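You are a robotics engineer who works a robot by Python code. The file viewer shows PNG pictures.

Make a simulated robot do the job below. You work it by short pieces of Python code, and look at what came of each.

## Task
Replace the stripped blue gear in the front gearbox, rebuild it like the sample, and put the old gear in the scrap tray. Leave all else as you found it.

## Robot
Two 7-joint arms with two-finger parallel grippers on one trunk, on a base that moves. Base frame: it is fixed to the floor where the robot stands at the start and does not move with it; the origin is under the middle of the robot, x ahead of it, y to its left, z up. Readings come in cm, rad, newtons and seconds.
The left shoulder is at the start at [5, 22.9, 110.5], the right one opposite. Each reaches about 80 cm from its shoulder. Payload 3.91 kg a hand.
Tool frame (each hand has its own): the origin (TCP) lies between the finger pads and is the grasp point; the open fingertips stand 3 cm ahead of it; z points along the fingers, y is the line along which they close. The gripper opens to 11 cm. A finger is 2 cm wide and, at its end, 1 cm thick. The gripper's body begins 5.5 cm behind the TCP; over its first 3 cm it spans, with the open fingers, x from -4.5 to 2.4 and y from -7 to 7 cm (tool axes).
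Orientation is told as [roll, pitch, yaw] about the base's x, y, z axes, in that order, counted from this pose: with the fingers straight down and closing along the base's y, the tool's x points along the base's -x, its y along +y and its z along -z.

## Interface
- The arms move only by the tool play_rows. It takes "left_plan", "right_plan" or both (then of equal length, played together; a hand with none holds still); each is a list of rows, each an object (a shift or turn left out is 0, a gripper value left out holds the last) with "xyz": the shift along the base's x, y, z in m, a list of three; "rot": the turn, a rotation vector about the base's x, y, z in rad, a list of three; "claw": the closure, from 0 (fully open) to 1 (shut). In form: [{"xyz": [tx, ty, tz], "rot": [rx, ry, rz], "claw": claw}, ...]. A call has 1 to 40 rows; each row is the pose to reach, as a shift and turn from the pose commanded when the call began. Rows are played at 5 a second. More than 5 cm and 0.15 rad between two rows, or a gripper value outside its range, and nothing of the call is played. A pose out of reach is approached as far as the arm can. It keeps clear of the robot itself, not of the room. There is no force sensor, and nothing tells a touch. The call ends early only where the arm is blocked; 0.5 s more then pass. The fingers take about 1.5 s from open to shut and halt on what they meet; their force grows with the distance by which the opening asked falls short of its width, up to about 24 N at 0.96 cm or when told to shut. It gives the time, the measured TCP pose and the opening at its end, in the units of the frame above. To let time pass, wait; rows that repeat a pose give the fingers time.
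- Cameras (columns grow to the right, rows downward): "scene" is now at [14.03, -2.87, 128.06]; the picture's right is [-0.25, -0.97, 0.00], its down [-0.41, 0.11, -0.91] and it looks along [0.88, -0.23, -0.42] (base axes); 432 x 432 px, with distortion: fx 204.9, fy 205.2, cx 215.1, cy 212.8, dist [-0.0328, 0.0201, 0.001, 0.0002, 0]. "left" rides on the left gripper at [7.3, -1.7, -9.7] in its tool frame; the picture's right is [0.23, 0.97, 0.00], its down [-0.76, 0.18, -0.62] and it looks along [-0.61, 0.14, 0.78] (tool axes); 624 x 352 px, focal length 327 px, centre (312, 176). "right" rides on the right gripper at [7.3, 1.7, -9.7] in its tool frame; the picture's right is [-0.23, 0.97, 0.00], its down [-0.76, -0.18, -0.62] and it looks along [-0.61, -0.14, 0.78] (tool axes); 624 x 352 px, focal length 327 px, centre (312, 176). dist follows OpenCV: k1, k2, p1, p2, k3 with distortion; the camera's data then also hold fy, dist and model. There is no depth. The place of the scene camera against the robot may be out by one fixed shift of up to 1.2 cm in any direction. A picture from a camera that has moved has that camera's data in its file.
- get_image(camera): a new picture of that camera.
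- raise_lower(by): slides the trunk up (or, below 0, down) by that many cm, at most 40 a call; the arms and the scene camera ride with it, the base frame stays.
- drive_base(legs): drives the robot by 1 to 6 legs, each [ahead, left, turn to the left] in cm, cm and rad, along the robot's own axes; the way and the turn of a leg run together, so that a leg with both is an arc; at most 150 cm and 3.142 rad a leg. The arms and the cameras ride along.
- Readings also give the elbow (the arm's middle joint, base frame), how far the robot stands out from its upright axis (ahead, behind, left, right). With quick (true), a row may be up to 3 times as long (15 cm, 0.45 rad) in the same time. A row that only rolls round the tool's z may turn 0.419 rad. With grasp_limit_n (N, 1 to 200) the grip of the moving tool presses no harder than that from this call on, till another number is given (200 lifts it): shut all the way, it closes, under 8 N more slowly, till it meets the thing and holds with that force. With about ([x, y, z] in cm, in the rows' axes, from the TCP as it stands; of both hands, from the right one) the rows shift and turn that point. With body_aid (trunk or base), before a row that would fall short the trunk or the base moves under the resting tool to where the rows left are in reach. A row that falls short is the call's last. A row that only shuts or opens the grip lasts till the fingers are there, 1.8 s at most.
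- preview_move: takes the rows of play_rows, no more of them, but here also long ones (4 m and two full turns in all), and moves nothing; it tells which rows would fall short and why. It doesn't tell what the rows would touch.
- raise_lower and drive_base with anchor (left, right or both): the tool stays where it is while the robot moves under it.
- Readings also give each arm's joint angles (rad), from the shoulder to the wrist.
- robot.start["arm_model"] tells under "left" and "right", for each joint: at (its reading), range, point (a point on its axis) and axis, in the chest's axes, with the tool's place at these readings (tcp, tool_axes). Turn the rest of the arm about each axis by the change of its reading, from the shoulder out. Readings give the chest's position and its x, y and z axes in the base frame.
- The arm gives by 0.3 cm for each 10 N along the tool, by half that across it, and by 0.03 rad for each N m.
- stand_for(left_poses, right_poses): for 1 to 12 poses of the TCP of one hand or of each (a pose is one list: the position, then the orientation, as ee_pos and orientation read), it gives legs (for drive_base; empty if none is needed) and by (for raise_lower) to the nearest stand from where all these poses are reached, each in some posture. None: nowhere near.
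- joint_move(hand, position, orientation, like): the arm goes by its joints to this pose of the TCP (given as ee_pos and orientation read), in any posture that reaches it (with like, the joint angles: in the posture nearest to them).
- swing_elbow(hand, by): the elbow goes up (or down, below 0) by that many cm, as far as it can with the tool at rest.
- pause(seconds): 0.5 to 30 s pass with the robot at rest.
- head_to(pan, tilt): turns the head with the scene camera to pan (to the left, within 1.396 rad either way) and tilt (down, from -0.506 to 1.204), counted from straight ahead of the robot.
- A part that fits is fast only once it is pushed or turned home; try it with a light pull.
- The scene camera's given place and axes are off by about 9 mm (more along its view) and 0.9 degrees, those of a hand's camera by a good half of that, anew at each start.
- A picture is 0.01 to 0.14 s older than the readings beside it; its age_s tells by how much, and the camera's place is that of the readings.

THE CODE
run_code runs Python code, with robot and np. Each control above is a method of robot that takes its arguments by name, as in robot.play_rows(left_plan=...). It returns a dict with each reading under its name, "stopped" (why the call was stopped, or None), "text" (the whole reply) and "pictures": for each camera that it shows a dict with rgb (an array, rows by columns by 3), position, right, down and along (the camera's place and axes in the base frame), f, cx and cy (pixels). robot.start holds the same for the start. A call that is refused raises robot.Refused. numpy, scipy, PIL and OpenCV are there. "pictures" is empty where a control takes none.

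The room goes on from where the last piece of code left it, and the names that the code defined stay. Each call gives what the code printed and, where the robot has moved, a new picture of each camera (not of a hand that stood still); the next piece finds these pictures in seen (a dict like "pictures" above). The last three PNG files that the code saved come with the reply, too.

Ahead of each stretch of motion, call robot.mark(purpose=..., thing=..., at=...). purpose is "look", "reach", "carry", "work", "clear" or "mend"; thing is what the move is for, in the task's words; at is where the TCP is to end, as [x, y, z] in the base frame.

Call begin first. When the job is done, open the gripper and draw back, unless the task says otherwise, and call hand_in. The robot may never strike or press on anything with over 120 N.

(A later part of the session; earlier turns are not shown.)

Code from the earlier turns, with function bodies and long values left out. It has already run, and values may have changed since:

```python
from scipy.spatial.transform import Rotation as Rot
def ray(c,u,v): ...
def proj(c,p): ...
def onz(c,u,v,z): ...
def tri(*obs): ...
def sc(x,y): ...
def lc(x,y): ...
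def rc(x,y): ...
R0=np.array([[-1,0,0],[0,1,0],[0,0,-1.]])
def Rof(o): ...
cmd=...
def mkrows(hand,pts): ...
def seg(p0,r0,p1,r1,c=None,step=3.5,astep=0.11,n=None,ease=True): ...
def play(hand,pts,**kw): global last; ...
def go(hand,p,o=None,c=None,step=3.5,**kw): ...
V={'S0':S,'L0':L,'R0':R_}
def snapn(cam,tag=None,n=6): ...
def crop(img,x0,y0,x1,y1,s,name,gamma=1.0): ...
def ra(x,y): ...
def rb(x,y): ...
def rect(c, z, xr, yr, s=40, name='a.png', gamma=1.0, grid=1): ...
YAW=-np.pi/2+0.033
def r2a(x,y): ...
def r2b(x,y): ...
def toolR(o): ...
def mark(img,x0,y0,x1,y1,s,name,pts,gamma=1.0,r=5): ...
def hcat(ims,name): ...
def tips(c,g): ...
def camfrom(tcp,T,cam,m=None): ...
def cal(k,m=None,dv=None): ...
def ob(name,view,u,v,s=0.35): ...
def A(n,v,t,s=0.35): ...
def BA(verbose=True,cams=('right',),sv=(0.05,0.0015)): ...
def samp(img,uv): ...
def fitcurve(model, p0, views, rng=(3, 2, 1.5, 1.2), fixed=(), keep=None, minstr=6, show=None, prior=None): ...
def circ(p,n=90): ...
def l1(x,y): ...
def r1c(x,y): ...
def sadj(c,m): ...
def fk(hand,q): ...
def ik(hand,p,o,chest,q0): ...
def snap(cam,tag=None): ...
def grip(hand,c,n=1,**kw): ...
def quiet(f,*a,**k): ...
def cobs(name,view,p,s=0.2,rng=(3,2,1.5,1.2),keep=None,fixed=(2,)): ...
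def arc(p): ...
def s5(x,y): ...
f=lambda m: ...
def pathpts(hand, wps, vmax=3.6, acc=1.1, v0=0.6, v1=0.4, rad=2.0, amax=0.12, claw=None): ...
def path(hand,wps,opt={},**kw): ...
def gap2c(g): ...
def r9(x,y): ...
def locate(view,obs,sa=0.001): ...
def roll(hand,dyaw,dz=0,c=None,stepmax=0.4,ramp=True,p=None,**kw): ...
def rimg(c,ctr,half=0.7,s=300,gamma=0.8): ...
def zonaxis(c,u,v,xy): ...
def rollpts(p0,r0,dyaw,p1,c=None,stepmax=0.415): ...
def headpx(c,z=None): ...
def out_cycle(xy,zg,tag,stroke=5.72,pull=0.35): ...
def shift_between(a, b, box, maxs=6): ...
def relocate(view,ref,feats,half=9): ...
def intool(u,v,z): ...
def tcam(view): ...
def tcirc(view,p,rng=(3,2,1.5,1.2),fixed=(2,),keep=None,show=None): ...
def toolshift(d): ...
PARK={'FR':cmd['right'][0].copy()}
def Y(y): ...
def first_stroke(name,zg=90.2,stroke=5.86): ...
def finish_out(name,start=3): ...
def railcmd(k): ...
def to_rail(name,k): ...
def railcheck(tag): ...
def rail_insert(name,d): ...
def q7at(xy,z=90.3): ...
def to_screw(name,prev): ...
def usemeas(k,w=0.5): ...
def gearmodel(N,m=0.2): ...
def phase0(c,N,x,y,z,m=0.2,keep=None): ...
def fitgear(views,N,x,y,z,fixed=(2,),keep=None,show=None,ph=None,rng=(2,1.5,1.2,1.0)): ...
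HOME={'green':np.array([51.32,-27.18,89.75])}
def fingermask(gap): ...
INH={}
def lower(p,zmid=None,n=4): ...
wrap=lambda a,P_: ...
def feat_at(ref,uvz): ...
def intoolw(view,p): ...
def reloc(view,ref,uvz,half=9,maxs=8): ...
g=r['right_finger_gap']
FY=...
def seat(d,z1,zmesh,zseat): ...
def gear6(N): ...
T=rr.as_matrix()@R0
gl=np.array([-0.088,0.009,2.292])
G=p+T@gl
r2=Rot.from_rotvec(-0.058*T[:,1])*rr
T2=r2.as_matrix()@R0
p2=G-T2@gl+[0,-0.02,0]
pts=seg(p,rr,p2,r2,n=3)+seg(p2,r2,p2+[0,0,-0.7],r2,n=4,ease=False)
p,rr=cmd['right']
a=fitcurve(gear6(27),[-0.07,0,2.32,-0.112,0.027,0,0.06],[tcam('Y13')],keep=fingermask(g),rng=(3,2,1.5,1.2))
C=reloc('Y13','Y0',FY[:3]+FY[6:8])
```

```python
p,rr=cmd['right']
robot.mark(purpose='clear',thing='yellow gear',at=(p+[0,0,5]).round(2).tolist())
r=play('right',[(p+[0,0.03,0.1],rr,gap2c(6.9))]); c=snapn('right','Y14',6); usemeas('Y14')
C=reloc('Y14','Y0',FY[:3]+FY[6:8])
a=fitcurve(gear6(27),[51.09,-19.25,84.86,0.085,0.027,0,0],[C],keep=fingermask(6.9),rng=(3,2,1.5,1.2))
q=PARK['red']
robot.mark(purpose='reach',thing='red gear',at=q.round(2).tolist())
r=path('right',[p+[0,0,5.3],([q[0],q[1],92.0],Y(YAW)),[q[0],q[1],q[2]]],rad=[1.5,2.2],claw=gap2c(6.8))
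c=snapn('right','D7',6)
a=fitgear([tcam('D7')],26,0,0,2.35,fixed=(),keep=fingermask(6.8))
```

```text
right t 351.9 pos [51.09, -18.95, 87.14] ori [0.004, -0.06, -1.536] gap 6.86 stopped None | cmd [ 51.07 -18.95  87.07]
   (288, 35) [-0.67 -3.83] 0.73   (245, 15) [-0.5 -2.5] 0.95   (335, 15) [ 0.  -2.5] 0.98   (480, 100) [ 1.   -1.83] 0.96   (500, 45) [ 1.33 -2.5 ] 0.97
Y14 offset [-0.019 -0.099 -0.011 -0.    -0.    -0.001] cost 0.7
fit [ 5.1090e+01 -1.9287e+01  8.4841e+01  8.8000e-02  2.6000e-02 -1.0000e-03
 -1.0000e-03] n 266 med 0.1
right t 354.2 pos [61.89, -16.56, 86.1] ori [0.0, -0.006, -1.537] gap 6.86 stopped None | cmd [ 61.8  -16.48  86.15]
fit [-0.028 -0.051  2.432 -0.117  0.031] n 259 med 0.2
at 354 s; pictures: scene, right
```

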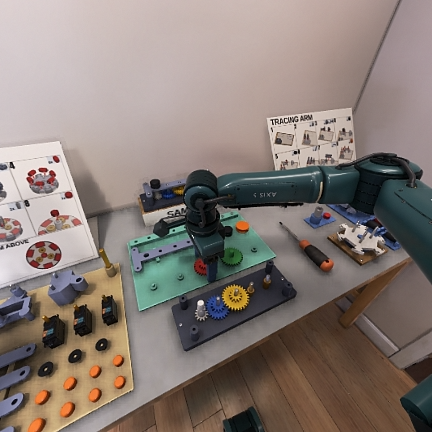

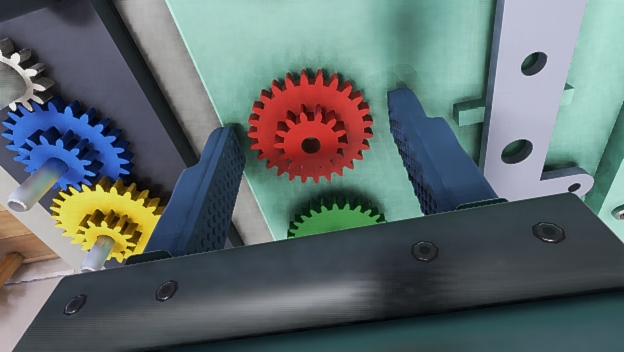

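```python
robot.mark(purpose='carry',thing='red gear to its shaft',at=HOME['red'].tolist())
r=grip('right',1.0,grasp_limit_n=15); c=snapn('right','D8',6); g=r['right_finger_gap']
a=fitcurve(gear6(26),[0,0,2.4,-0.117,0.027,0,0],[tcam('D8')],keep=fingermask(g))
p,rr=cmd['right']
tgt=np.array([51.2,-22.97,0])-toolshift(a[:2])
r=path('right',[p+[0,0,6.3],[tgt[0]+2.5,tgt[1]+1.5,92.6],[tgt[0],tgt[1],92.1],[tgt[0],tgt[1],90.9]],rad=[2,1.5,0.7],v0=0.3)
c=snapn('right','D9',8); usemeas('D9')
INH['red']=fitcurve(gear6(26),[0,0,2.4,-0.117,0.027,0,0],[tcam('D9')],keep=fingermask(g))
FD=[(290.5,40,87.35),(328.5,189,87.35),(389,208,86.7),(287,225,86.7),(338,203,83.3),(490,30,83.82),(470,85,83.82),(545,20,83.82),(612,160,83.9)]
C=reloc('D9','D0',FD)
tipR=onz(cal('D0'),190+487/4,493/4,87.35); tipY2=onz(cal('D0'),190+401/4,161/4,87.35); print('tips',tipR.round(3),tipY2.round(3))
print('tip in tool',intoolw('D9',tipR).round(3),' seat in tool',intoolw('D9',[51.174,-23.013,85.68]).round(3))
for CC in (cal('D0'),C):
    Yp=fitgear([CC],12,51.08,-19.25,85.62,keep=lambda i,X,uv:X[:,1]>-20.1,ph=0.026)
    Yw=fitgear([CC],27,51.08,-19.25,84.86,keep=lambda i,X,uv:X[:,1]>-20.8,ph=0.086)
Rw=fitgear([C],26,*(C['tcp']+C['T']@INH['red'][:3]),keep=fingermask(g),ph=0.031)
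hcat([mark(V[k]['rgb'],220,0,410,230,3,None,[]) for k in('D0','D9')],'a.png')
```

```text
right t 355.1 pos [61.89, -16.57, 86.08] ori [0.0, -0.006, -1.537] gap 5.5 stopped None | cmd [ 61.8  -16.48  86.15]
fit [ 2.000e-02  9.000e-03  2.344e+00 -1.160e-01  3.100e-02  2.000e-03
  1.300e-02] n 221 med 0.16
right t 357.3 pos [51.12, -23.11, 90.89] ori [0.001, -0.008, -1.538] gap 5.48 stopped None | cmd [ 51.19 -22.99  90.9 ]
fit [ 0.02   0.008  2.327 -0.115  0.03   0.005  0.004] n 219 med 0.11
   (290.5, 40) [0.5  3.33] 0.81   (328.5, 189) [-1.  0.] 0.91   (389, 208) [-1.33  0.17] 0.97   (287, 225) [-1.17 -0.17] 0.99   (338, 203) [-1.  0.] 0.98   (490, 30) [-1.5   0.83] 0.99   (470, 85) [-1.33  0.5 ] 0.98   (545, 20) [-2.  1.] 0.99   (612, 160) [-2.17  0.83] 0.99
D9 offset [ 0.044  0.09   0.071 -0.002  0.     0.   ] cost 33.3
tips [ 51.171 -23.058  87.35 ] [ 51.046 -19.233  87.35 ]
tip in tool [-0.062 -0.035  3.617]  seat in tool [-1.000e-03 -3.100e-02  5.286e+00]
fit [ 5.1053e+01 -1.9237e+01  8.5620e+01  3.1000e-02  2.5000e-02] n 77 med 0.11
fit [ 5.1057e+01 -1.9229e+01  8.4860e+01  8.8000e-02  2.1000e-02] n 81 med 0.18
fit [ 5.1065e+01 -1.9238e+01  8.5620e+01  3.1000e-02  2.7000e-02] n 79 med 0.11
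fit [ 5.1064e+01 -1.9235e+01  8.4860e+01  8.8000e-02  2.3000e-02] n 84 med 0.11
fit [ 5.1208e+01 -2.2961e+01  8.8639e+01  2.8000e-02  2.8000e-02] n 219 med 0.2
at 357 s; pictures: scene, right, a.png
```

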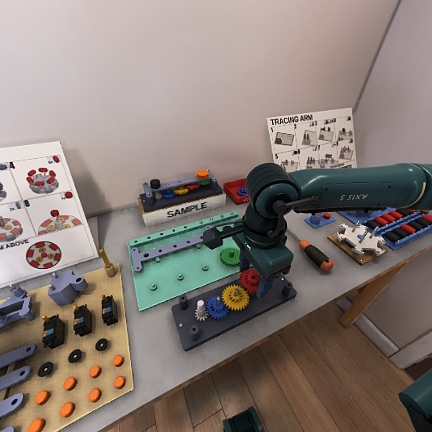

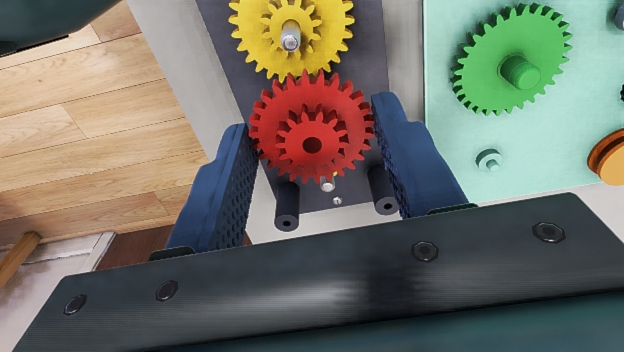

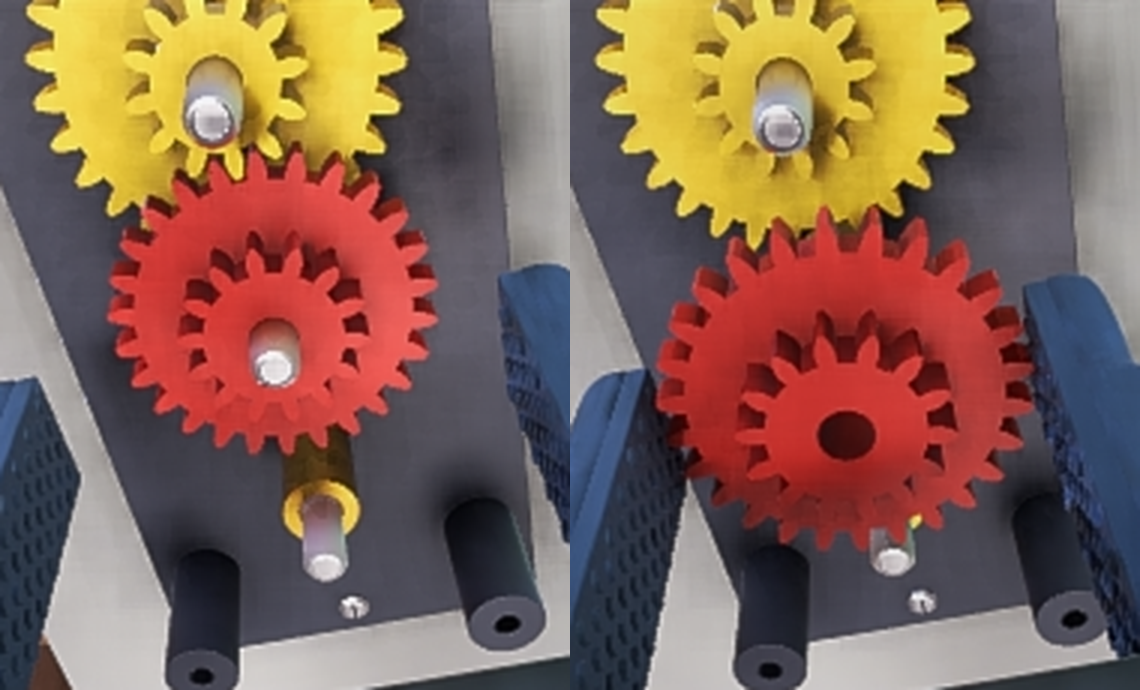

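```python
hcat([mark(V[k]['rgb'],295,128,332,192,6,None,[],0.8) for k in('Y2','Y10','Y11','Y12','Y13','Y14')],'a.png')
hcat([mark(V[k]['rgb'],60,200,140,280,7,None,[],0.9) for k in('D6','D7')],'b.png')
hcat([mark(V[k]['rgb'],272,10,310,60,14,None,[],0.9) for k in('D0','D9')],'c.png')
print(zonaxis(cal('D9'),220+(782-570)/3,130/3,[51.055,-19.235]),zonaxis(cal('D0'),220+211/3,120/3,[51.055,-19.235]))
```

```text
[ 51.1  -19.25  87.61] [ 51.05 -19.23  87.32]
at 357 s; pictures: a.png, b.png, c.png
```

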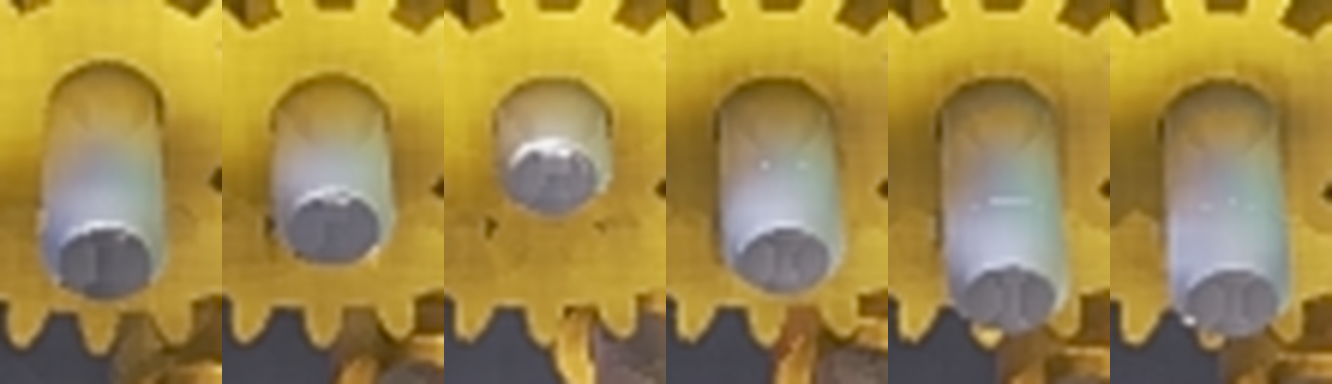

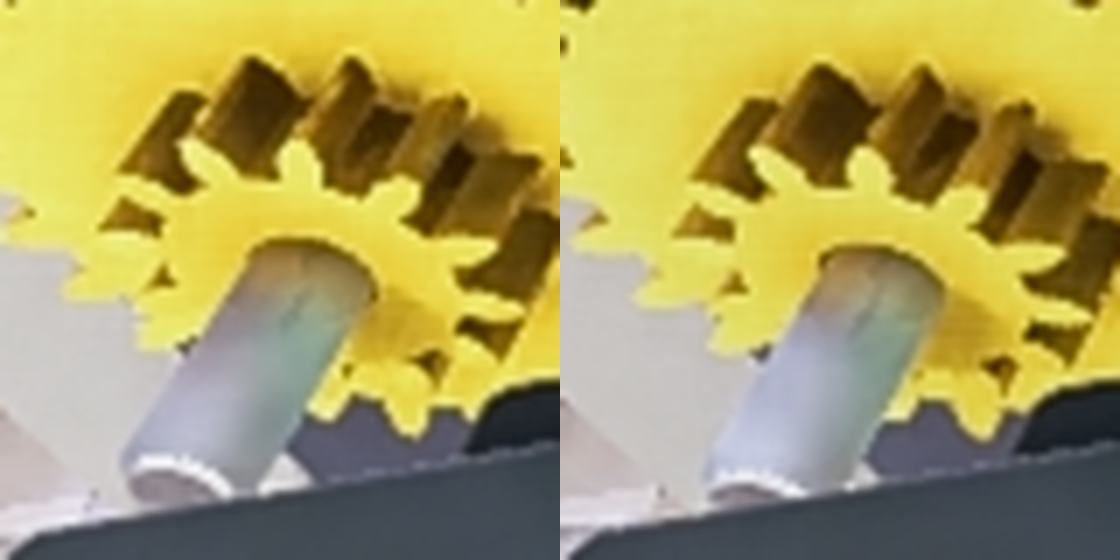

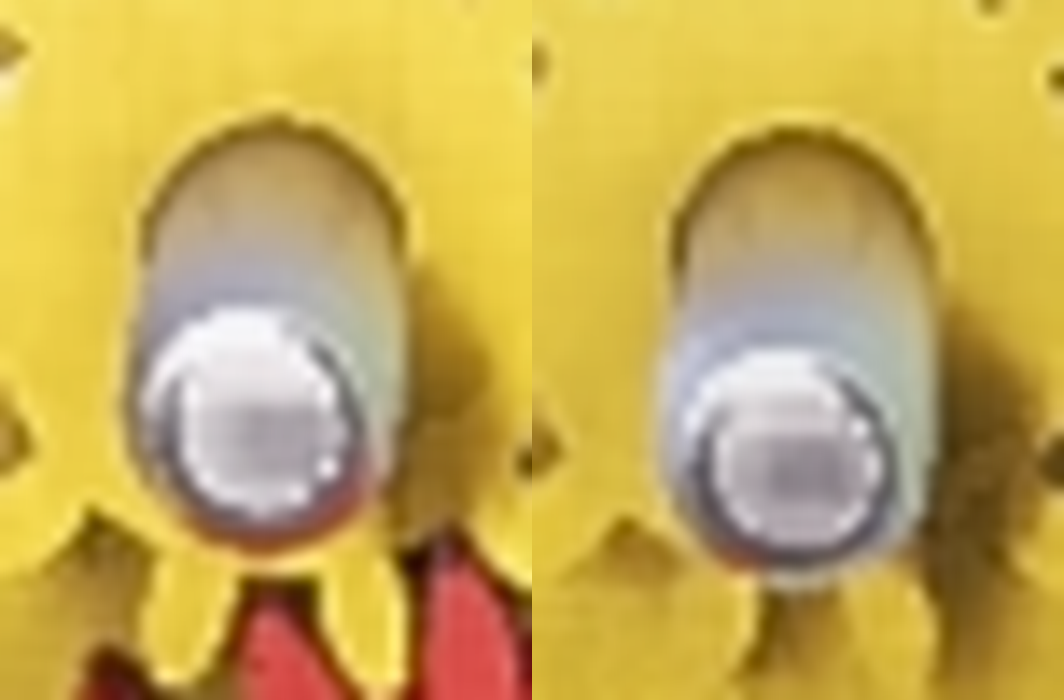

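```python
C=reloc('D9','D0',FD[1:])
Yp=fitgear([C],12,51.08,-19.25,85.62,keep=lambda i,X,uv:X[:,1]>-20.1,ph=0.026)
print('yellow tip',onz(C,220+(782-570)/3,130/3,87.33).round(3))
print('tip in tool',intoolw('D9',[51.173,-23.035,87.35]).round(3),' seat in tool',intoolw('D9',[51.173,-23.035,85.68]).round(3),INH['red'].round(3))
Rw=fitgear([C],26,*(C['tcp']+C['T']@INH['red'][:3]),keep=fingermask(g),ph=0.031)
```

```text
(328.5, 189) [-1.  0.] 0.91   (389, 208) [-1.33  0.17] 0.97   (287, 225) [-1.17 -0.17] 0.99   (338, 203) [-1.  0.] 0.98   (490, 30) [-1.5   0.83] 0.99   (470, 85) [-1.33  0.5 ] 0.98   (545, 20) [-2.  1.] 0.99   (612, 160) [-2.17  0.83] 0.99
D9 offset [ 0.061  0.027  0.041 -0.     0.     0.001] cost 2.9
fit [ 5.1080e+01 -1.9286e+01  8.5620e+01  3.2000e-02  2.8000e-02] n 78 med 0.1
yellow tip [ 51.09  -19.382  87.33 ]
tip in tool [ 0.018 -0.047  3.586]  seat in tool [ 0.031 -0.048  5.256] [ 0.02   0.008  2.327 -0.115  0.03   0.005  0.004]
fit [ 5.1226e+01 -2.3020e+01  8.8609e+01  2.9000e-02  2.9000e-02] n 220 med 0.18
at 357 s; pictures: none, as the robot has not moved
```

```python
p=cmd['right'][0]+toolshift([-0.035,-0.04]); p[2]=89.85
r=lower(p,zmid=90.65,n=3)
if r['right_ee_pos'][2]-p[2]<0.3:
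    rr=cmd['right'][1]; r=play('right',seg(p,rr,[p[0],p[1],88.75],rr,n=3,ease=False)+seg([p[0],p[1],88.75],rr,[p[0],p[1],88.28],rr,n=3,ease=False))
c=snapn('right','D10',8); usemeas('D10')
def held_world(view,N,init,ref,F):
    a=fitcurve(gear6(N),init,[tcam(view)],keep=fingermask(g),rng=(3,2,1.5,1.2))
    C=reloc(view,ref,F); print('gear in world',(C['tcp']+C['T']@a[:3]).round(3),'normal',(C['T']@Rot.from_rotvec([a[5],a[6],0]).as_matrix()[:,2]).round(3)); return C
C=held_world('D10',26,INH['red'],'D0',FD[1:])
Yp=fitgear([C],12,51.08,-19.25,85.62,keep=lambda i,X,uv:X[:,1]>-20.1,ph=0.026)
hcat([mark(V[k]['rgb'],220,0,410,230,3,None,[]) for k in('D2','D10')],'a.png')
```

```text
right t 358.4 pos [51.21, -23.01, 89.96] ori [0.003, -0.005, -1.539] gap 5.51 stopped None | cmd [ 51.15 -23.03  89.85]
right t 359.9 pos [51.15, -23.08, 88.41] ori [0.002, -0.005, -1.539] gap 5.43 stopped None | cmd [ 51.15 -23.03  88.28]
fit [-1.300e-02  8.000e-03  2.254e+00 -1.160e-01  2.900e-02  1.000e-03
  9.300e-02] n 217 med 0.1
   (328.5, 189) [-0.83 -0.83] 0.8   (389, 208) [-4.83  8.  ] 0.05   (287, 225) [-4.5  -4.83] 0.49   (338, 203) [-0.33 -0.17] 0.28   (490, 30) [ 0.5  -1.17] 0.99   (470, 85) [ 0.17 -0.83] 0.98   (545, 20) [ 0.5 -1. ] 0.99
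D10 offset [ 0.015 -0.068 -0.02  -0.     0.001  0.001] cost 1.7
gear in world [ 51.179 -23.145  86.071] normal [-0.003  0.087 -0.996]
fit [ 5.1087e+01 -1.9282e+01  8.5620e+01  3.1000e-02  2.5000e-02] n 91 med 0.11
at 360 s; pictures: scene, right, a.png
```

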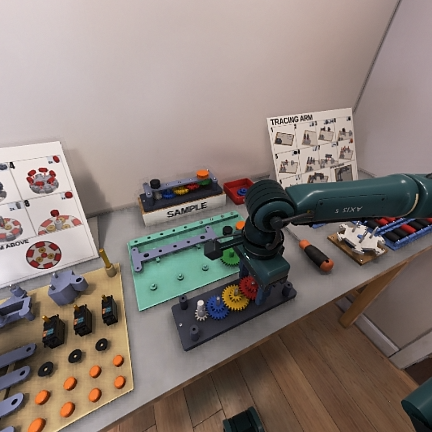

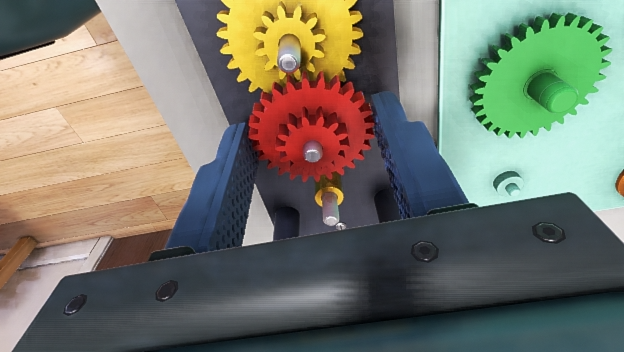

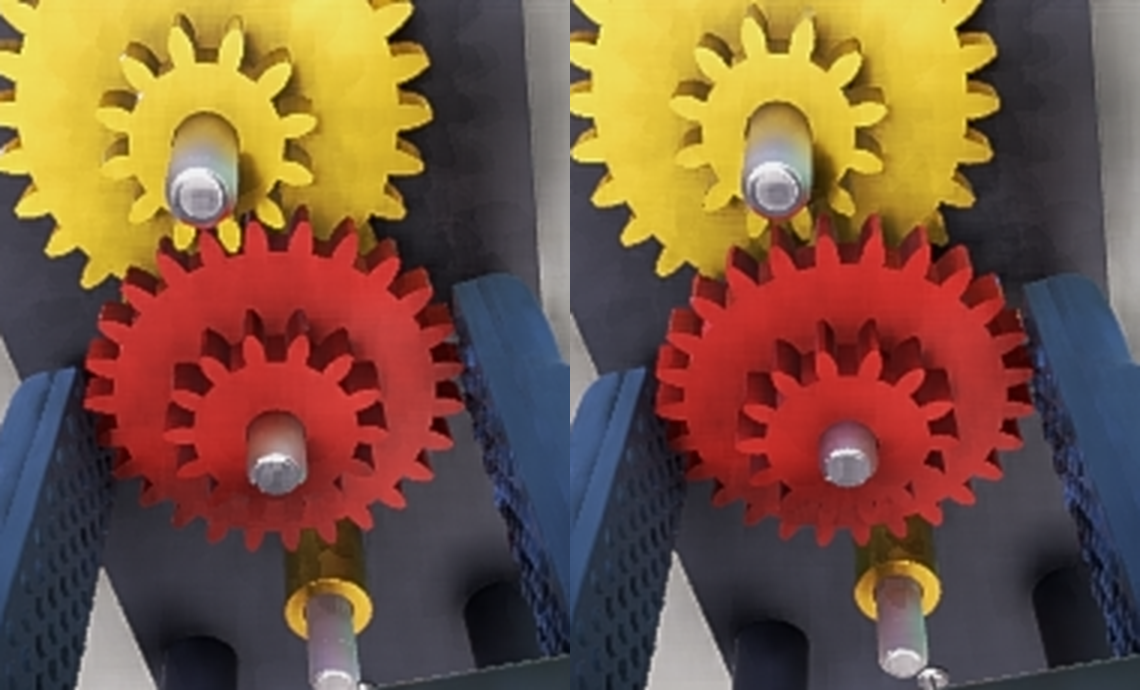

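```python
hcat([mark(V[k]['rgb'],295,128,332,178,10,None,[],0.8) for k in('D2','D10')]+[mark(V['D10']['rgb'],270,30,310,80,10,None,[],0.8)],'a.png')
usemeas('D2');C2_=reloc('D2','D0',FD[1:2]+FD[5:8]);C10=cal('D10')
print('red tip before',onz(C2_,220+278/3,475/3,87.33).round(3),'now',onz(C10,312.7,155.7,87.33).round(3))
print('yellow tip before',onz(C2_,220+201/3,198/3,87.33).round(3),'now',onz(C10,220+(774-570)/3,192/3,87.33).round(3))
```

```text
(328.5, 189) [ 1.67 -1.  ] 0.91   (490, 30) [ 2.33 -0.67] 0.98   (470, 85) [ 2.   -0.67] 0.98   (545, 20) [ 2.33 -0.5 ] 0.99
D2 offset [-0.096 -0.01   0.023 -0.     0.001  0.001] cost 1.1
red tip before [ 51.184 -23.075  87.33 ] now [ 51.163 -23.267  87.33 ]
yellow tip before [ 51.069 -19.243  87.33 ] now [ 51.076 -19.387  87.33 ]
at 360 s; pictures: a.png
```

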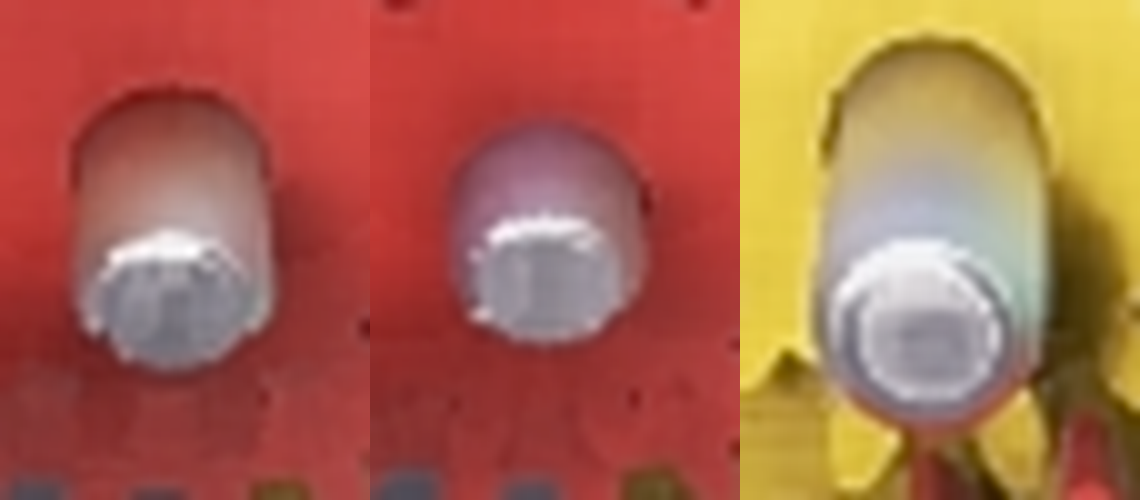

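```python
p,rr=cmd['right']; T=rr.as_matrix()@R0; gl=np.array([-0.013,0.008,2.254]); G=p+T@gl
robot.mark(purpose='mend',thing='red gear, held up on the yellow pinion',at=(p+[0,0.2,-0.3]).round(2).tolist())
r2=Rot.from_rotvec(-0.088*T[:,1])*rr; T2=r2.as_matrix()@R0; p2=G-T2@gl+[0,-0.02,0.33]
pts=seg(p,rr,p2,r2,n=3)+seg(p2,r2,p2+[0,0,-0.42],r2,n=3,ease=False)
r=play('right',pts)
c=snapn('right','D11',8); usemeas('D11')
C=held_world('D11',26,[-0.013,0.008,2.254,-0.116,0.029,0,0.09],'D0',FD[1:2]+FD[5:8])
Yp=fitgear([C],12,51.08,-19.25,85.62,keep=lambda i,X,uv:X[:,1]>-20.1,ph=0.026)
hcat([mark(V[k]['rgb'],220,0,410,230,3,None,[]) for k in('D10','D11')],'a.png')
```

```text
right t 361.6 pos [51.07, -22.89, 88.35] ori [0.003, -0.091, -1.539] gap 5.43 stopped None | cmd [ 51.15 -22.85  88.18]
fit [-1.80e-02  8.00e-03  2.26e+00 -1.16e-01  2.80e-02  1.00e-03  9.20e-02] n 217 med 0.1
   (328.5, 189) [8. 8.] 0.62   (490, 30) [-1.5  -0.33] 0.98   (470, 85) [-1.17 -0.5 ] 0.98   (545, 20) [-1.83 -0.17] 0.99
D11 offset [0.02  0.014 0.08  0.    0.    0.   ] cost 0.1
gear in world [ 51.149 -23.077  86.096] normal [ 0.002  0.001 -1.   ]
fit [ 5.1055e+01 -1.9279e+01  8.5620e+01  3.0000e-02  2.5000e-02] n 91 med 0.1
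at 362 s; pictures: scene, right, a.png
```

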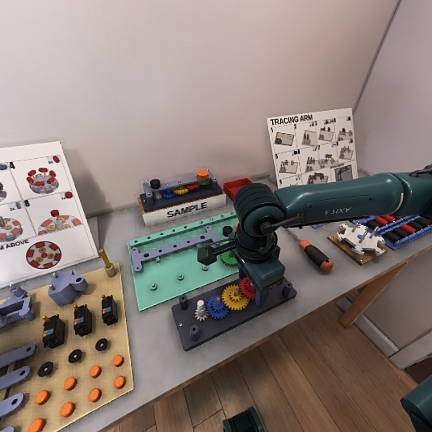

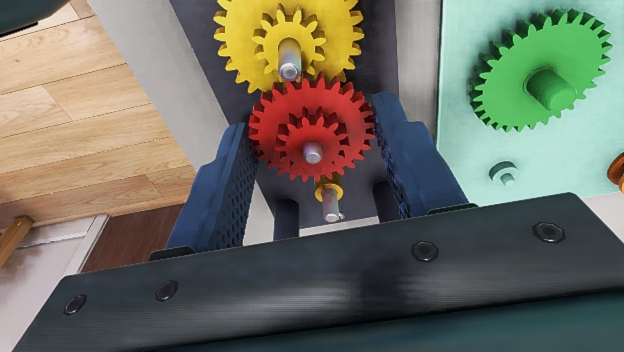

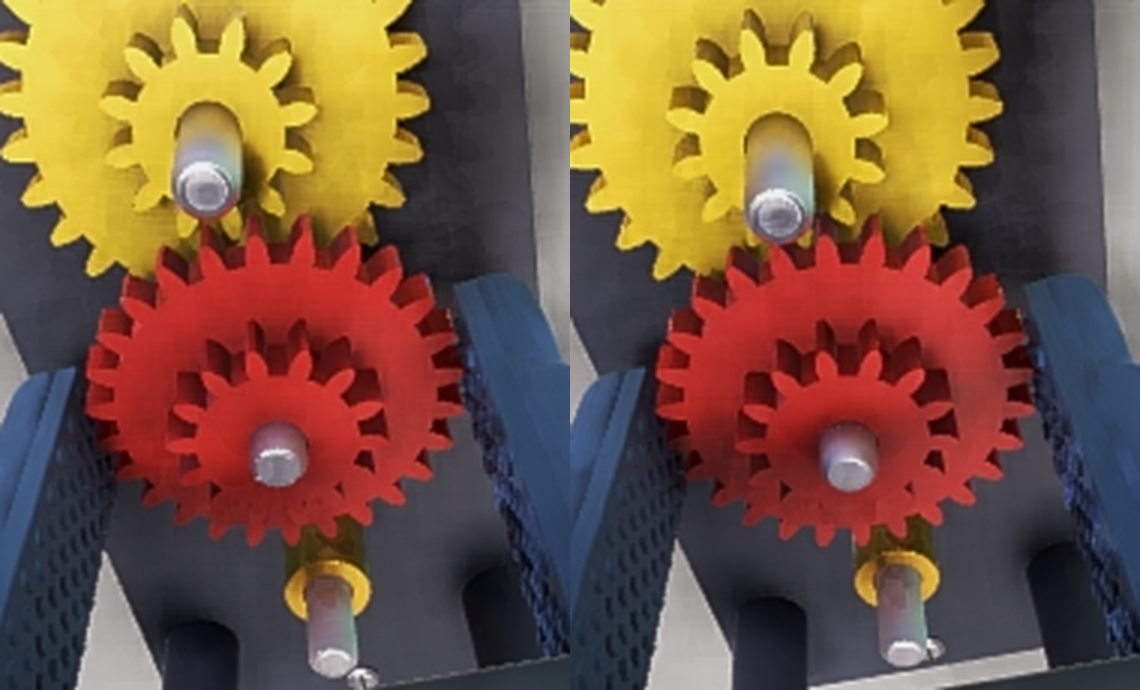

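```python
p,rr=cmd['right']
robot.mark(purpose='work',thing='seat the red gear',at=(p+[0.02,0.08,-0.45]).round(2).tolist())
r=play('right',seg(p,rr,p+[0,0,-0.22],rr,n=2,ease=False)+seg(p+[0,0,-0.22],rr,p+[0.02,0.08,-0.44],rr,n=2,ease=False))
c=snapn('right','D12',8); usemeas('D12')
C=held_world('D12',26,[-0.013,0.008,2.254,-0.116,0.029,0,0.09],'D0',FD[5:8]+[(509,165,83.5)][:0])
Yp=fitgear([C],12,51.08,-19.25,85.62,keep=lambda i,X,uv:X[:,1]>-20.1,ph=0.026)
mark(c['rgb'],220,0,410,240,4,'a.png',proj(C,[[51.065,-19.24,87.33],[51.18,-23.06,87.33],[51.32,-27.24,87.33]]))
```

```text
right t 362.5 pos [51.19, -22.91, 87.91] ori [0.003, -0.092, -1.539] gap 5.43 stopped None | cmd [ 51.17 -22.77  87.74]
fit [-2.200e-02  6.000e-03  2.267e+00 -1.160e-01  2.800e-02  1.000e-03
  9.100e-02] n 212 med 0.1
   (490, 30) [-0.67 -1.5 ] 0.98   (470, 85) [-0.33 -1.5 ] 0.97   (545, 20) [-1.   -1.33] 0.99
D12 offset [-0.029 -0.008  0.116  0.    -0.    -0.   ] cost 0.1
gear in world [ 51.169 -23.077  85.686] normal [ 0.002 -0.001 -1.   ]
fit [ 5.1066e+01 -1.9281e+01  8.5620e+01  3.0000e-02  2.5000e-02] n 91 med 0.1
at 363 s; pictures: scene, right, a.png
```

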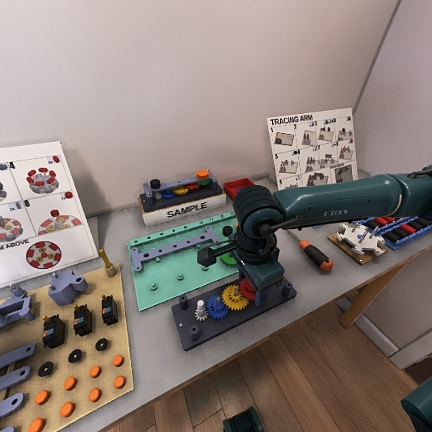

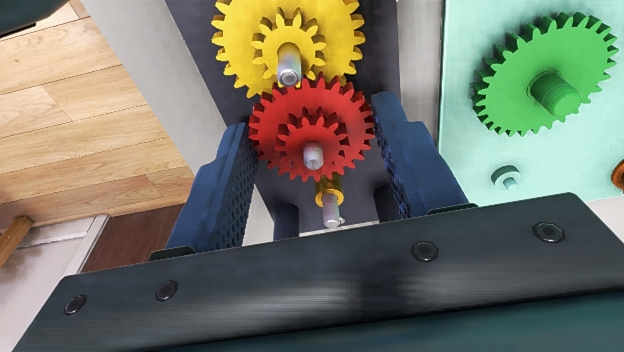

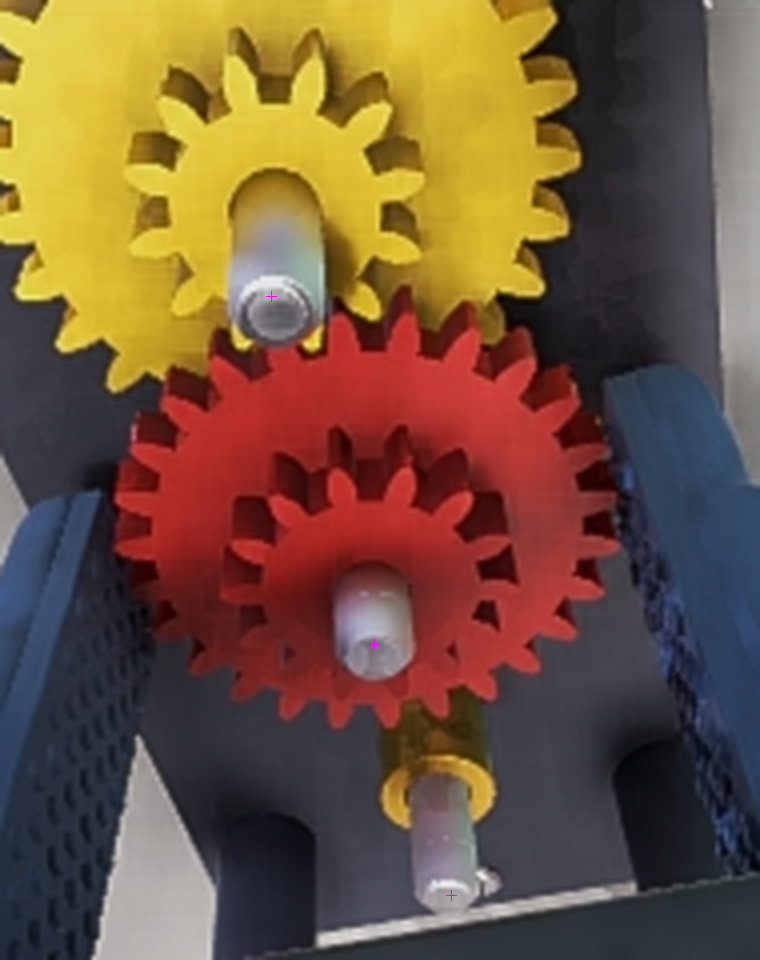

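```python
p,rr=cmd['right']
robot.mark(purpose='mend',thing='stand the red and yellow shafts upright',at=(p+[0,0.1,0.12]).round(2).tolist())
r=play('right',[(p+[0,0.05,0.12],rr,None),(p+[0,0.1,0.12],rr,None)])
c=snapn('right','D13',8); usemeas('D13')
C=held_world('D13',26,[-0.013,0.008,2.254,-0.116,0.029,0,0.09],'D0',FD[5:8])
Yp=fitgear([C],12,51.08,-19.25,85.62,keep=lambda i,X,uv:X[:,1]>-20.1,ph=0.026)
mark(c['rgb'],220,0,410,240,4,'a.png',proj(C,[[51.065,-19.24,87.33],[51.18,-23.06,87.33],[51.32,-27.24,87.33]]))
```

```text
right t 363.0 pos [51.23, -22.93, 87.85] ori [0.001, -0.092, -1.539] gap 5.43 stopped None | cmd [ 51.17 -22.67  87.86]
fit [-1.600e-02  7.000e-03  2.258e+00 -1.160e-01  2.800e-02  1.000e-03
  9.100e-02] n 213 med 0.1
   (490, 30) [-0.83 -0.5 ] 0.98   (470, 85) [-0.67 -0.67] 0.98   (545, 20) [-1.33 -0.17] 0.99
D13 offset [-0.018  0.027  0.099 -0.     0.     0.   ] cost 0.2
gear in world [ 51.197 -22.995  85.707] normal [ 0.    -0.001 -1.   ]
fit [ 5.1066e+01 -1.9285e+01  8.5620e+01  3.1000e-02  2.5000e-02] n 91 med 0.1
at 363 s; pictures: scene, a.png
```

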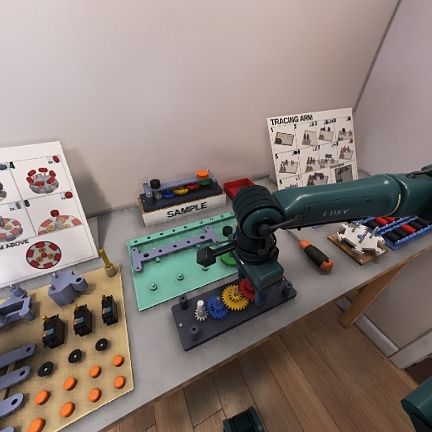

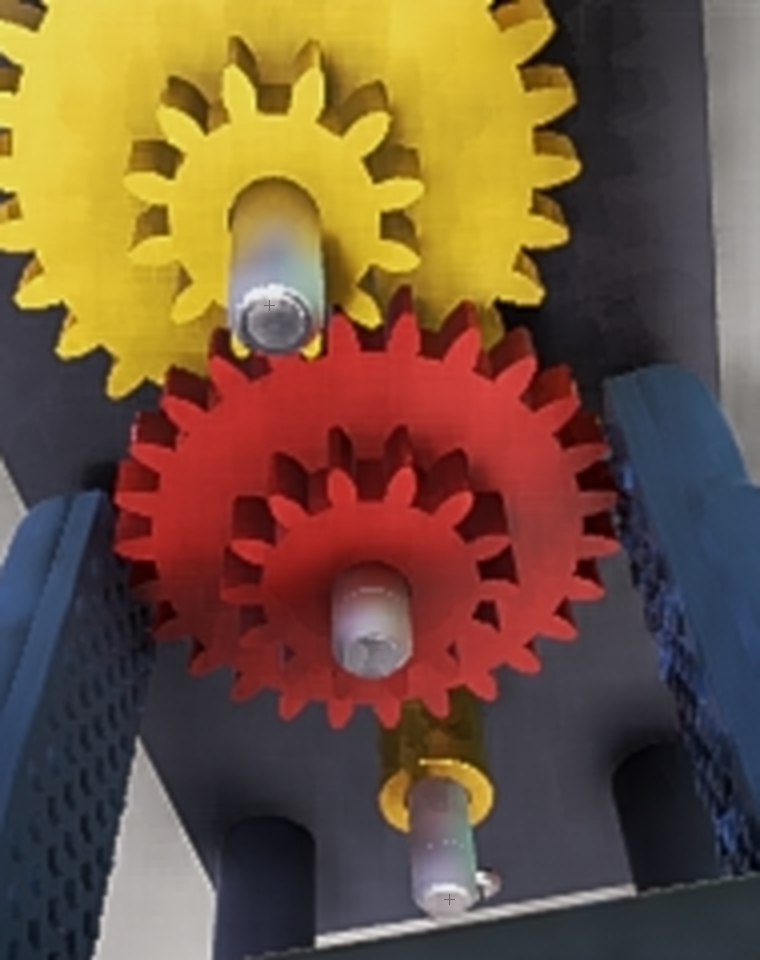

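```python
p,rr=cmd['right']
robot.mark(purpose='clear',thing='red gear',at=(p+[0,0,1.5]).round(2).tolist())
r=play('right',[(p+[0,-0.04,0.02],rr,gap2c(6.6))]); snapn('right','D14',6); usemeas('D14')
robot.mark(purpose='mend',thing='stand the yellow shaft upright',at=[51.05,-19.2,89.4])
r=path('right',[p+[0,0,1.9],([51.05,-19.3,89.4],Y(YAW))],rad=[1.0],vmax=1.5,claw=lambda f:gap2c(6.6 if f<0.75 else 2.0))
c=snapn('right','P0',8); usemeas('P0')
C=reloc('P0','Y0',[(515,140,86.3),(480,100,83.82),(497,160,83.82),(611,90,83.7),(611,132,84.5)])
mark(c['rgb'],230,0,400,220,5,'a.png',proj(C,[[50.96,-15.21,87.33],[51.08,-19.22,87.33],[51.19,-23.02,87.33]]))
```

```text
right t 363.6 pos [51.24, -22.91, 87.85] ori [0.003, -0.092, -1.539] gap 6.58 stopped None | cmd [ 51.17 -22.71  87.88]
right t 365.1 pos [51.25, -19.35, 89.45] ori [-0.001, -0.003, -1.538] gap 4.31 stopped None | cmd [ 51.05 -19.3   89.4 ]
   (515, 140) [ 0.67 -2.33] 0.98   (480, 100) [ 0.67 -1.67] 0.98   (497, 160) [ 1.   -1.33] 0.92
P0 offset [-0.069 -0.047  0.087  0.     0.    -0.   ] cost 1.9
at 366 s; pictures: scene, right, a.png
```

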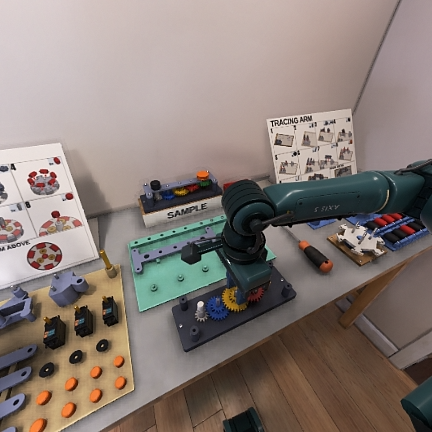

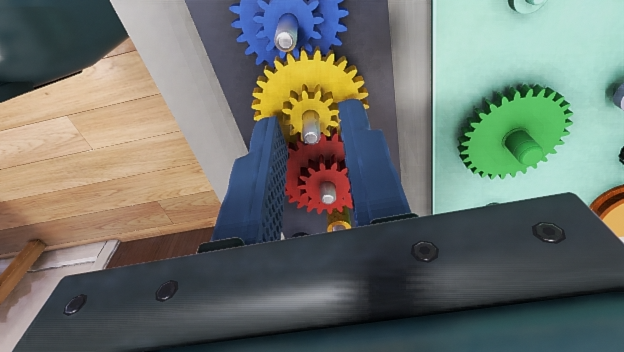

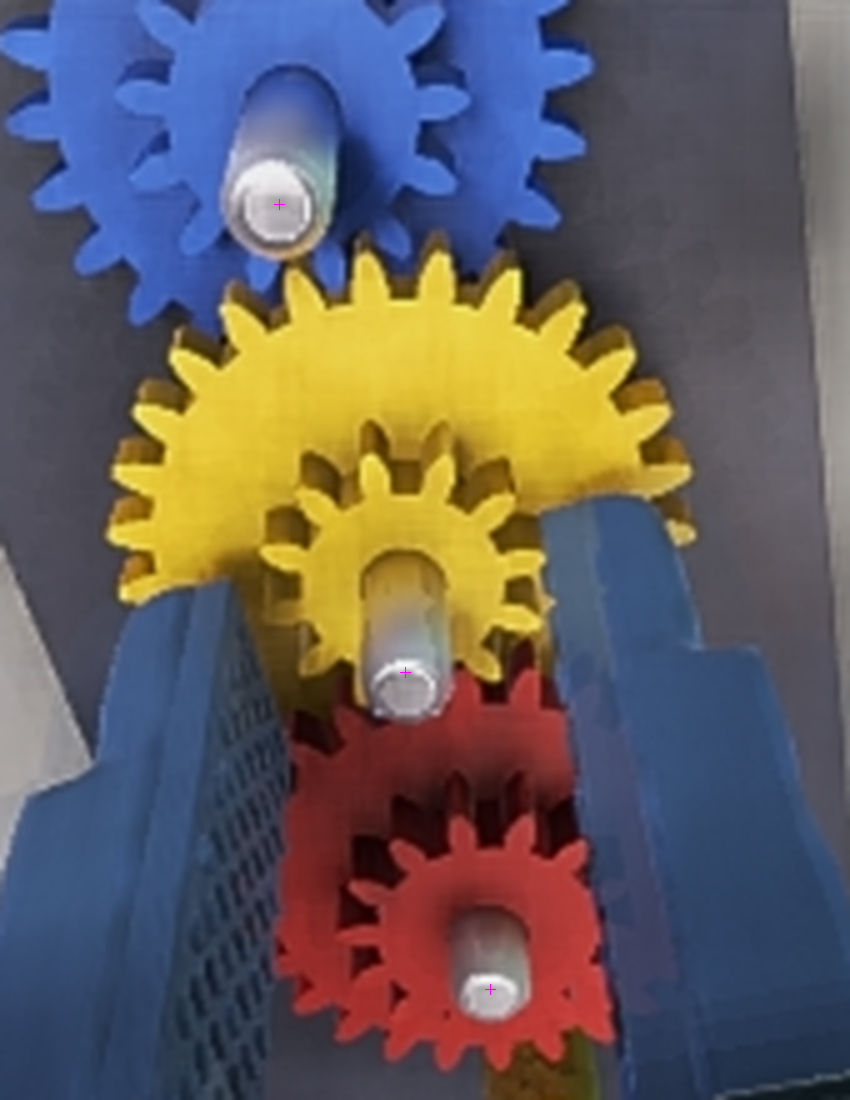

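```python
r=grip('right',1.0,grasp_limit_n=9)
p,rr=cmd['right']
r=play('right',seg(p,rr,p+[0,0.18,-0.05],rr,n=2,ease=False))
c=snapn('right','P1',8); usemeas('P1')
C=reloc('P1','P0',[(286,41,87.33),(240,12,84.06),(340,13,84.06),(522,148,86.3),(480,110,83.82),(525,4,83.07)])
mark(c['rgb'],230,0,400,220,5,'a.png',proj(C,[[50.96,-15.21,87.33],[51.08,-19.22,87.33],[51.19,-23.02,87.33]]))
```

```text
right t 367.0 pos [51.23, -19.33, 89.45] ori [0.001, -0.004, -1.538] gap 0.69 stopped None | cmd [ 51.05 -19.3   89.4 ]
right t 367.6 pos [51.14, -19.34, 89.34] ori [-0.001, -0.005, -1.538] gap 0.69 stopped None | cmd [ 51.05 -19.12  89.35]
   (286, 41) [ 0.83 -2.83] 0.94   (240, 12) [ 1.   -2.17] 0.98   (340, 13) [ 0.17 -2.  ] 0.98   (522, 148) [-0.67 -3.17] 0.99   (480, 110) [-0.5  -2.33] 0.99
P1 offset [-0.036 -0.043  0.169  0.    -0.    -0.001] cost 1.1
at 368 s; pictures: scene, right, a.png
```

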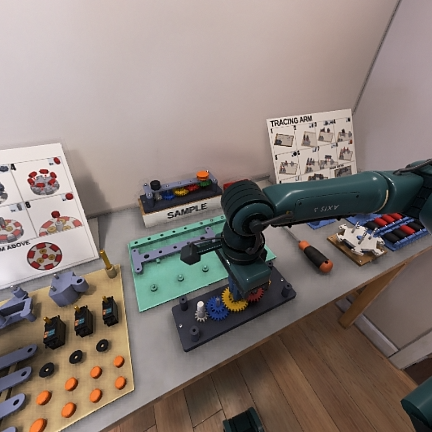

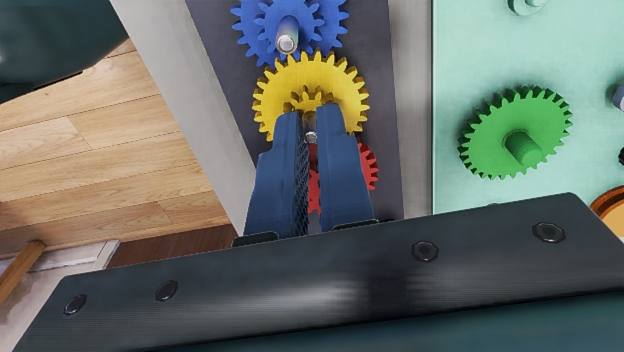

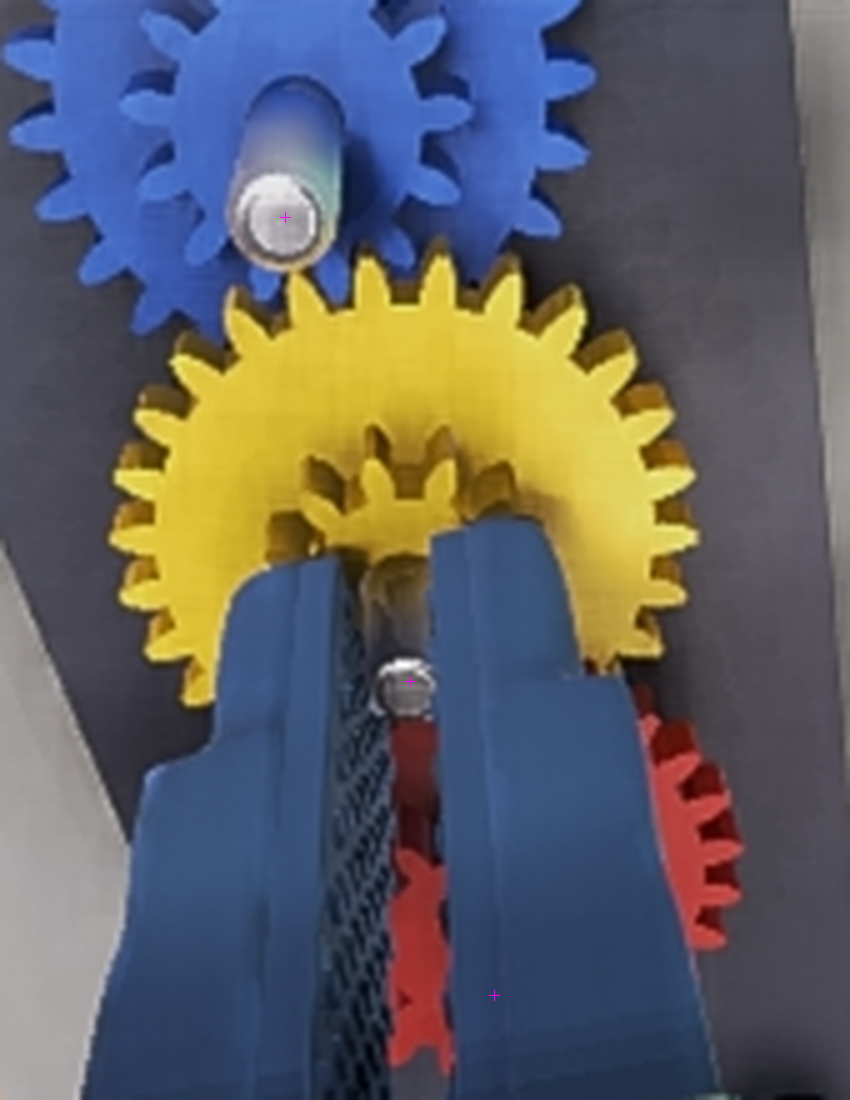

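```python
p,rr=cmd['right']
r=play('right',[(p+[0,0.06,0],rr,None),(p+[0,0.06,0],rr,gap2c(2.4))])
c=snapn('right','P2',6); usemeas('P2')
C=reloc('P2','P0',[(286,41,87.33),(240,12,84.06),(340,13,84.06),(522,148,86.3),(480,110,83.82)])
mark(c['rgb'],230,0,400,220,4,'a.png',proj(C,[[50.96,-15.21,87.33],[51.08,-19.22,87.33],[51.19,-23.02,87.33]]))
q=PARK['green']+[0,0,0.06]
robot.mark(purpose='reach',thing='green gear',at=q.round(2).tolist())
r=path('right',[p+[0,0,3.2],[q[0],q[1],91.8],q],rad=[1.5,2.0],claw=gap2c(2.4))
c=snapn('right','G7',6)
a=fitgear([tcam('G7')],28,0,0,3.33,fixed=(),keep=fingermask(2.4))
```

```text
right t 368.3 pos [51.14, -19.17, 89.52] ori [-0.001, -0.005, -1.538] gap 2.38 stopped None | cmd [ 51.05 -19.06  89.35]
   (286, 41) [ 2.67 -1.5 ] 0.95   (240, 12) [ 2.17 -1.17] 0.96   (340, 13) [ 1.83 -1.  ] 0.98   (522, 148) [ 1.33 -1.83] 0.98   (480, 110) [ 1.17 -1.33] 0.98
P2 offset [-0.097 -0.009  0.088 -0.    -0.    -0.001] cost 1.0
right t 370.6 pos [62.05, -23.89, 87.23] ori [-0.001, -0.005, -1.538] gap 2.38 stopped None | cmd [ 61.95 -23.81  87.14]
fit [-0.047 -0.013  3.371 -0.107  0.032] n 150 med 0.1
at 371 s; pictures: scene, right, a.png
```

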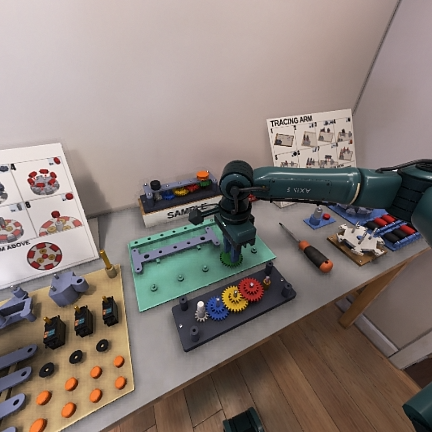

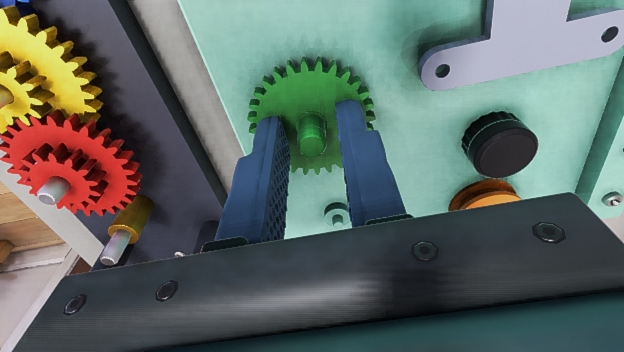

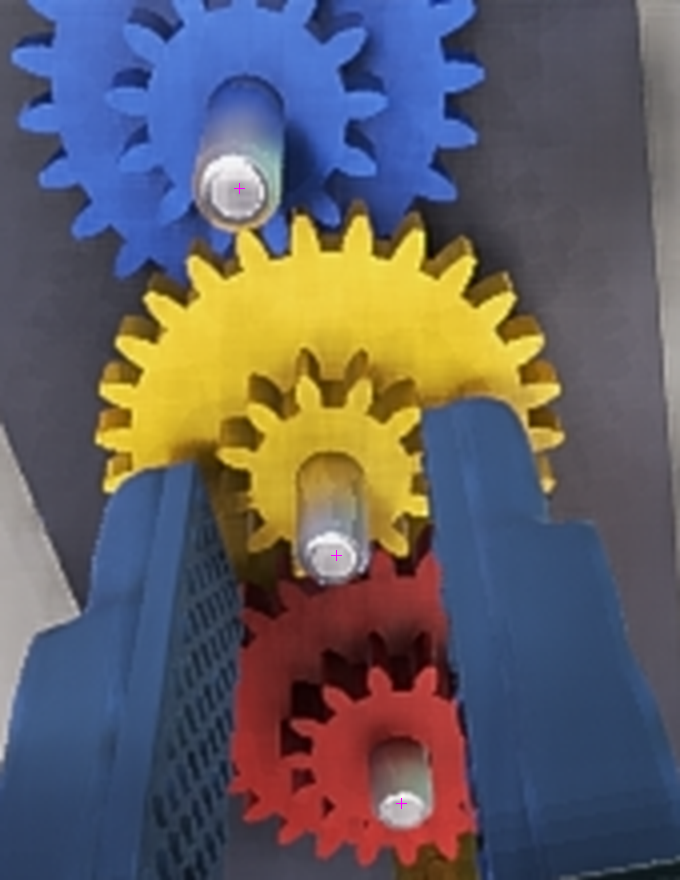

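```python
robot.mark(purpose='carry',thing='green gear to its shaft',at=HOME['green'].tolist())
r=grip('right',1.0,grasp_limit_n=200); c=snapn('right','G8',6); g=r['right_finger_gap']
a=fitcurve(gear6(28),[-0.04,0,3.37,-0.107,0.027,0,0],[tcam('G8')],keep=fingermask(g))
p,rr=cmd['right']
tgt=np.array([51.3,-27.17,0])-toolshift(a[:2])
r=path('right',[p+[0,0,6.2],[tgt[0]+2.5,tgt[1]+0.8,93.5],[tgt[0],tgt[1],93.1],[tgt[0],tgt[1],91.9]],rad=[2,1.5,0.7],v0=0.3)
c=snapn('right','G9',8); usemeas('G9')
INH['green']=fitcurve(gear6(28),a,[tcam('G9')],keep=fingermask(g))
FG=[(417,149,82.47),(592,90,83.9),(600,60,83.9),(618,10,84.5)]
C=reloc('G9','G0',FG)
Rp=fitgear([C],14,51.2,-22.99,86.4,ph=-0.194,keep=lambda i,X,uv:X[:,1]>-24)
Gw=fitgear([C],28,*(C['tcp']+C['T']@INH['green'][:3]),keep=fingermask(g),ph=-0.084)
print('orig green',[51.333,-27.192,86.415,-0.084],'orig red pinion',[51.207,-22.998,-0.194])
usemeas('G2');hcat([mark(V[k]['rgb'],220,0,410,230,3,None,[]) for k in('G2','G9')],'a.png')
```

```text
right t 371.3 pos [62.05, -23.9, 87.22] ori [-0.001, -0.005, -1.538] gap 1.15 stopped None | cmd [ 61.95 -23.81  87.14]
fit [-0.023  0.01   3.326 -0.107  0.028 -0.004  0.009] n 155 med 0.1
right t 373.5 pos [51.18, -27.23, 92.16] ori [-0.001, -0.005, -1.538] gap 1.16 stopped None | cmd [ 51.29 -27.15  91.9 ]
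fit [-2.700e-02  1.000e-02  3.335e+00 -1.070e-01  2.900e-02 -3.000e-03
  9.000e-03] n 155 med 0.1
   (417, 149) [0.  0.5] 0.6   (592, 90) [-0.5  0.5] 0.99
G9 offset [ 0.019  0.029 -0.002  0.    -0.     0.   ] cost 0.0
fit [ 5.1232e+01 -2.2989e+01  8.6400e+01 -1.9600e-01  2.7000e-02] n 55 med 0.09
fit [ 5.1260e+01 -2.7206e+01  8.8693e+01 -8.5000e-02  2.9000e-02] n 155 med 0.1
orig green [51.333, -27.192, 86.415, -0.084] orig red pinion [51.207, -22.998, -0.194]
at 374 s; pictures: scene, right, a.png
```

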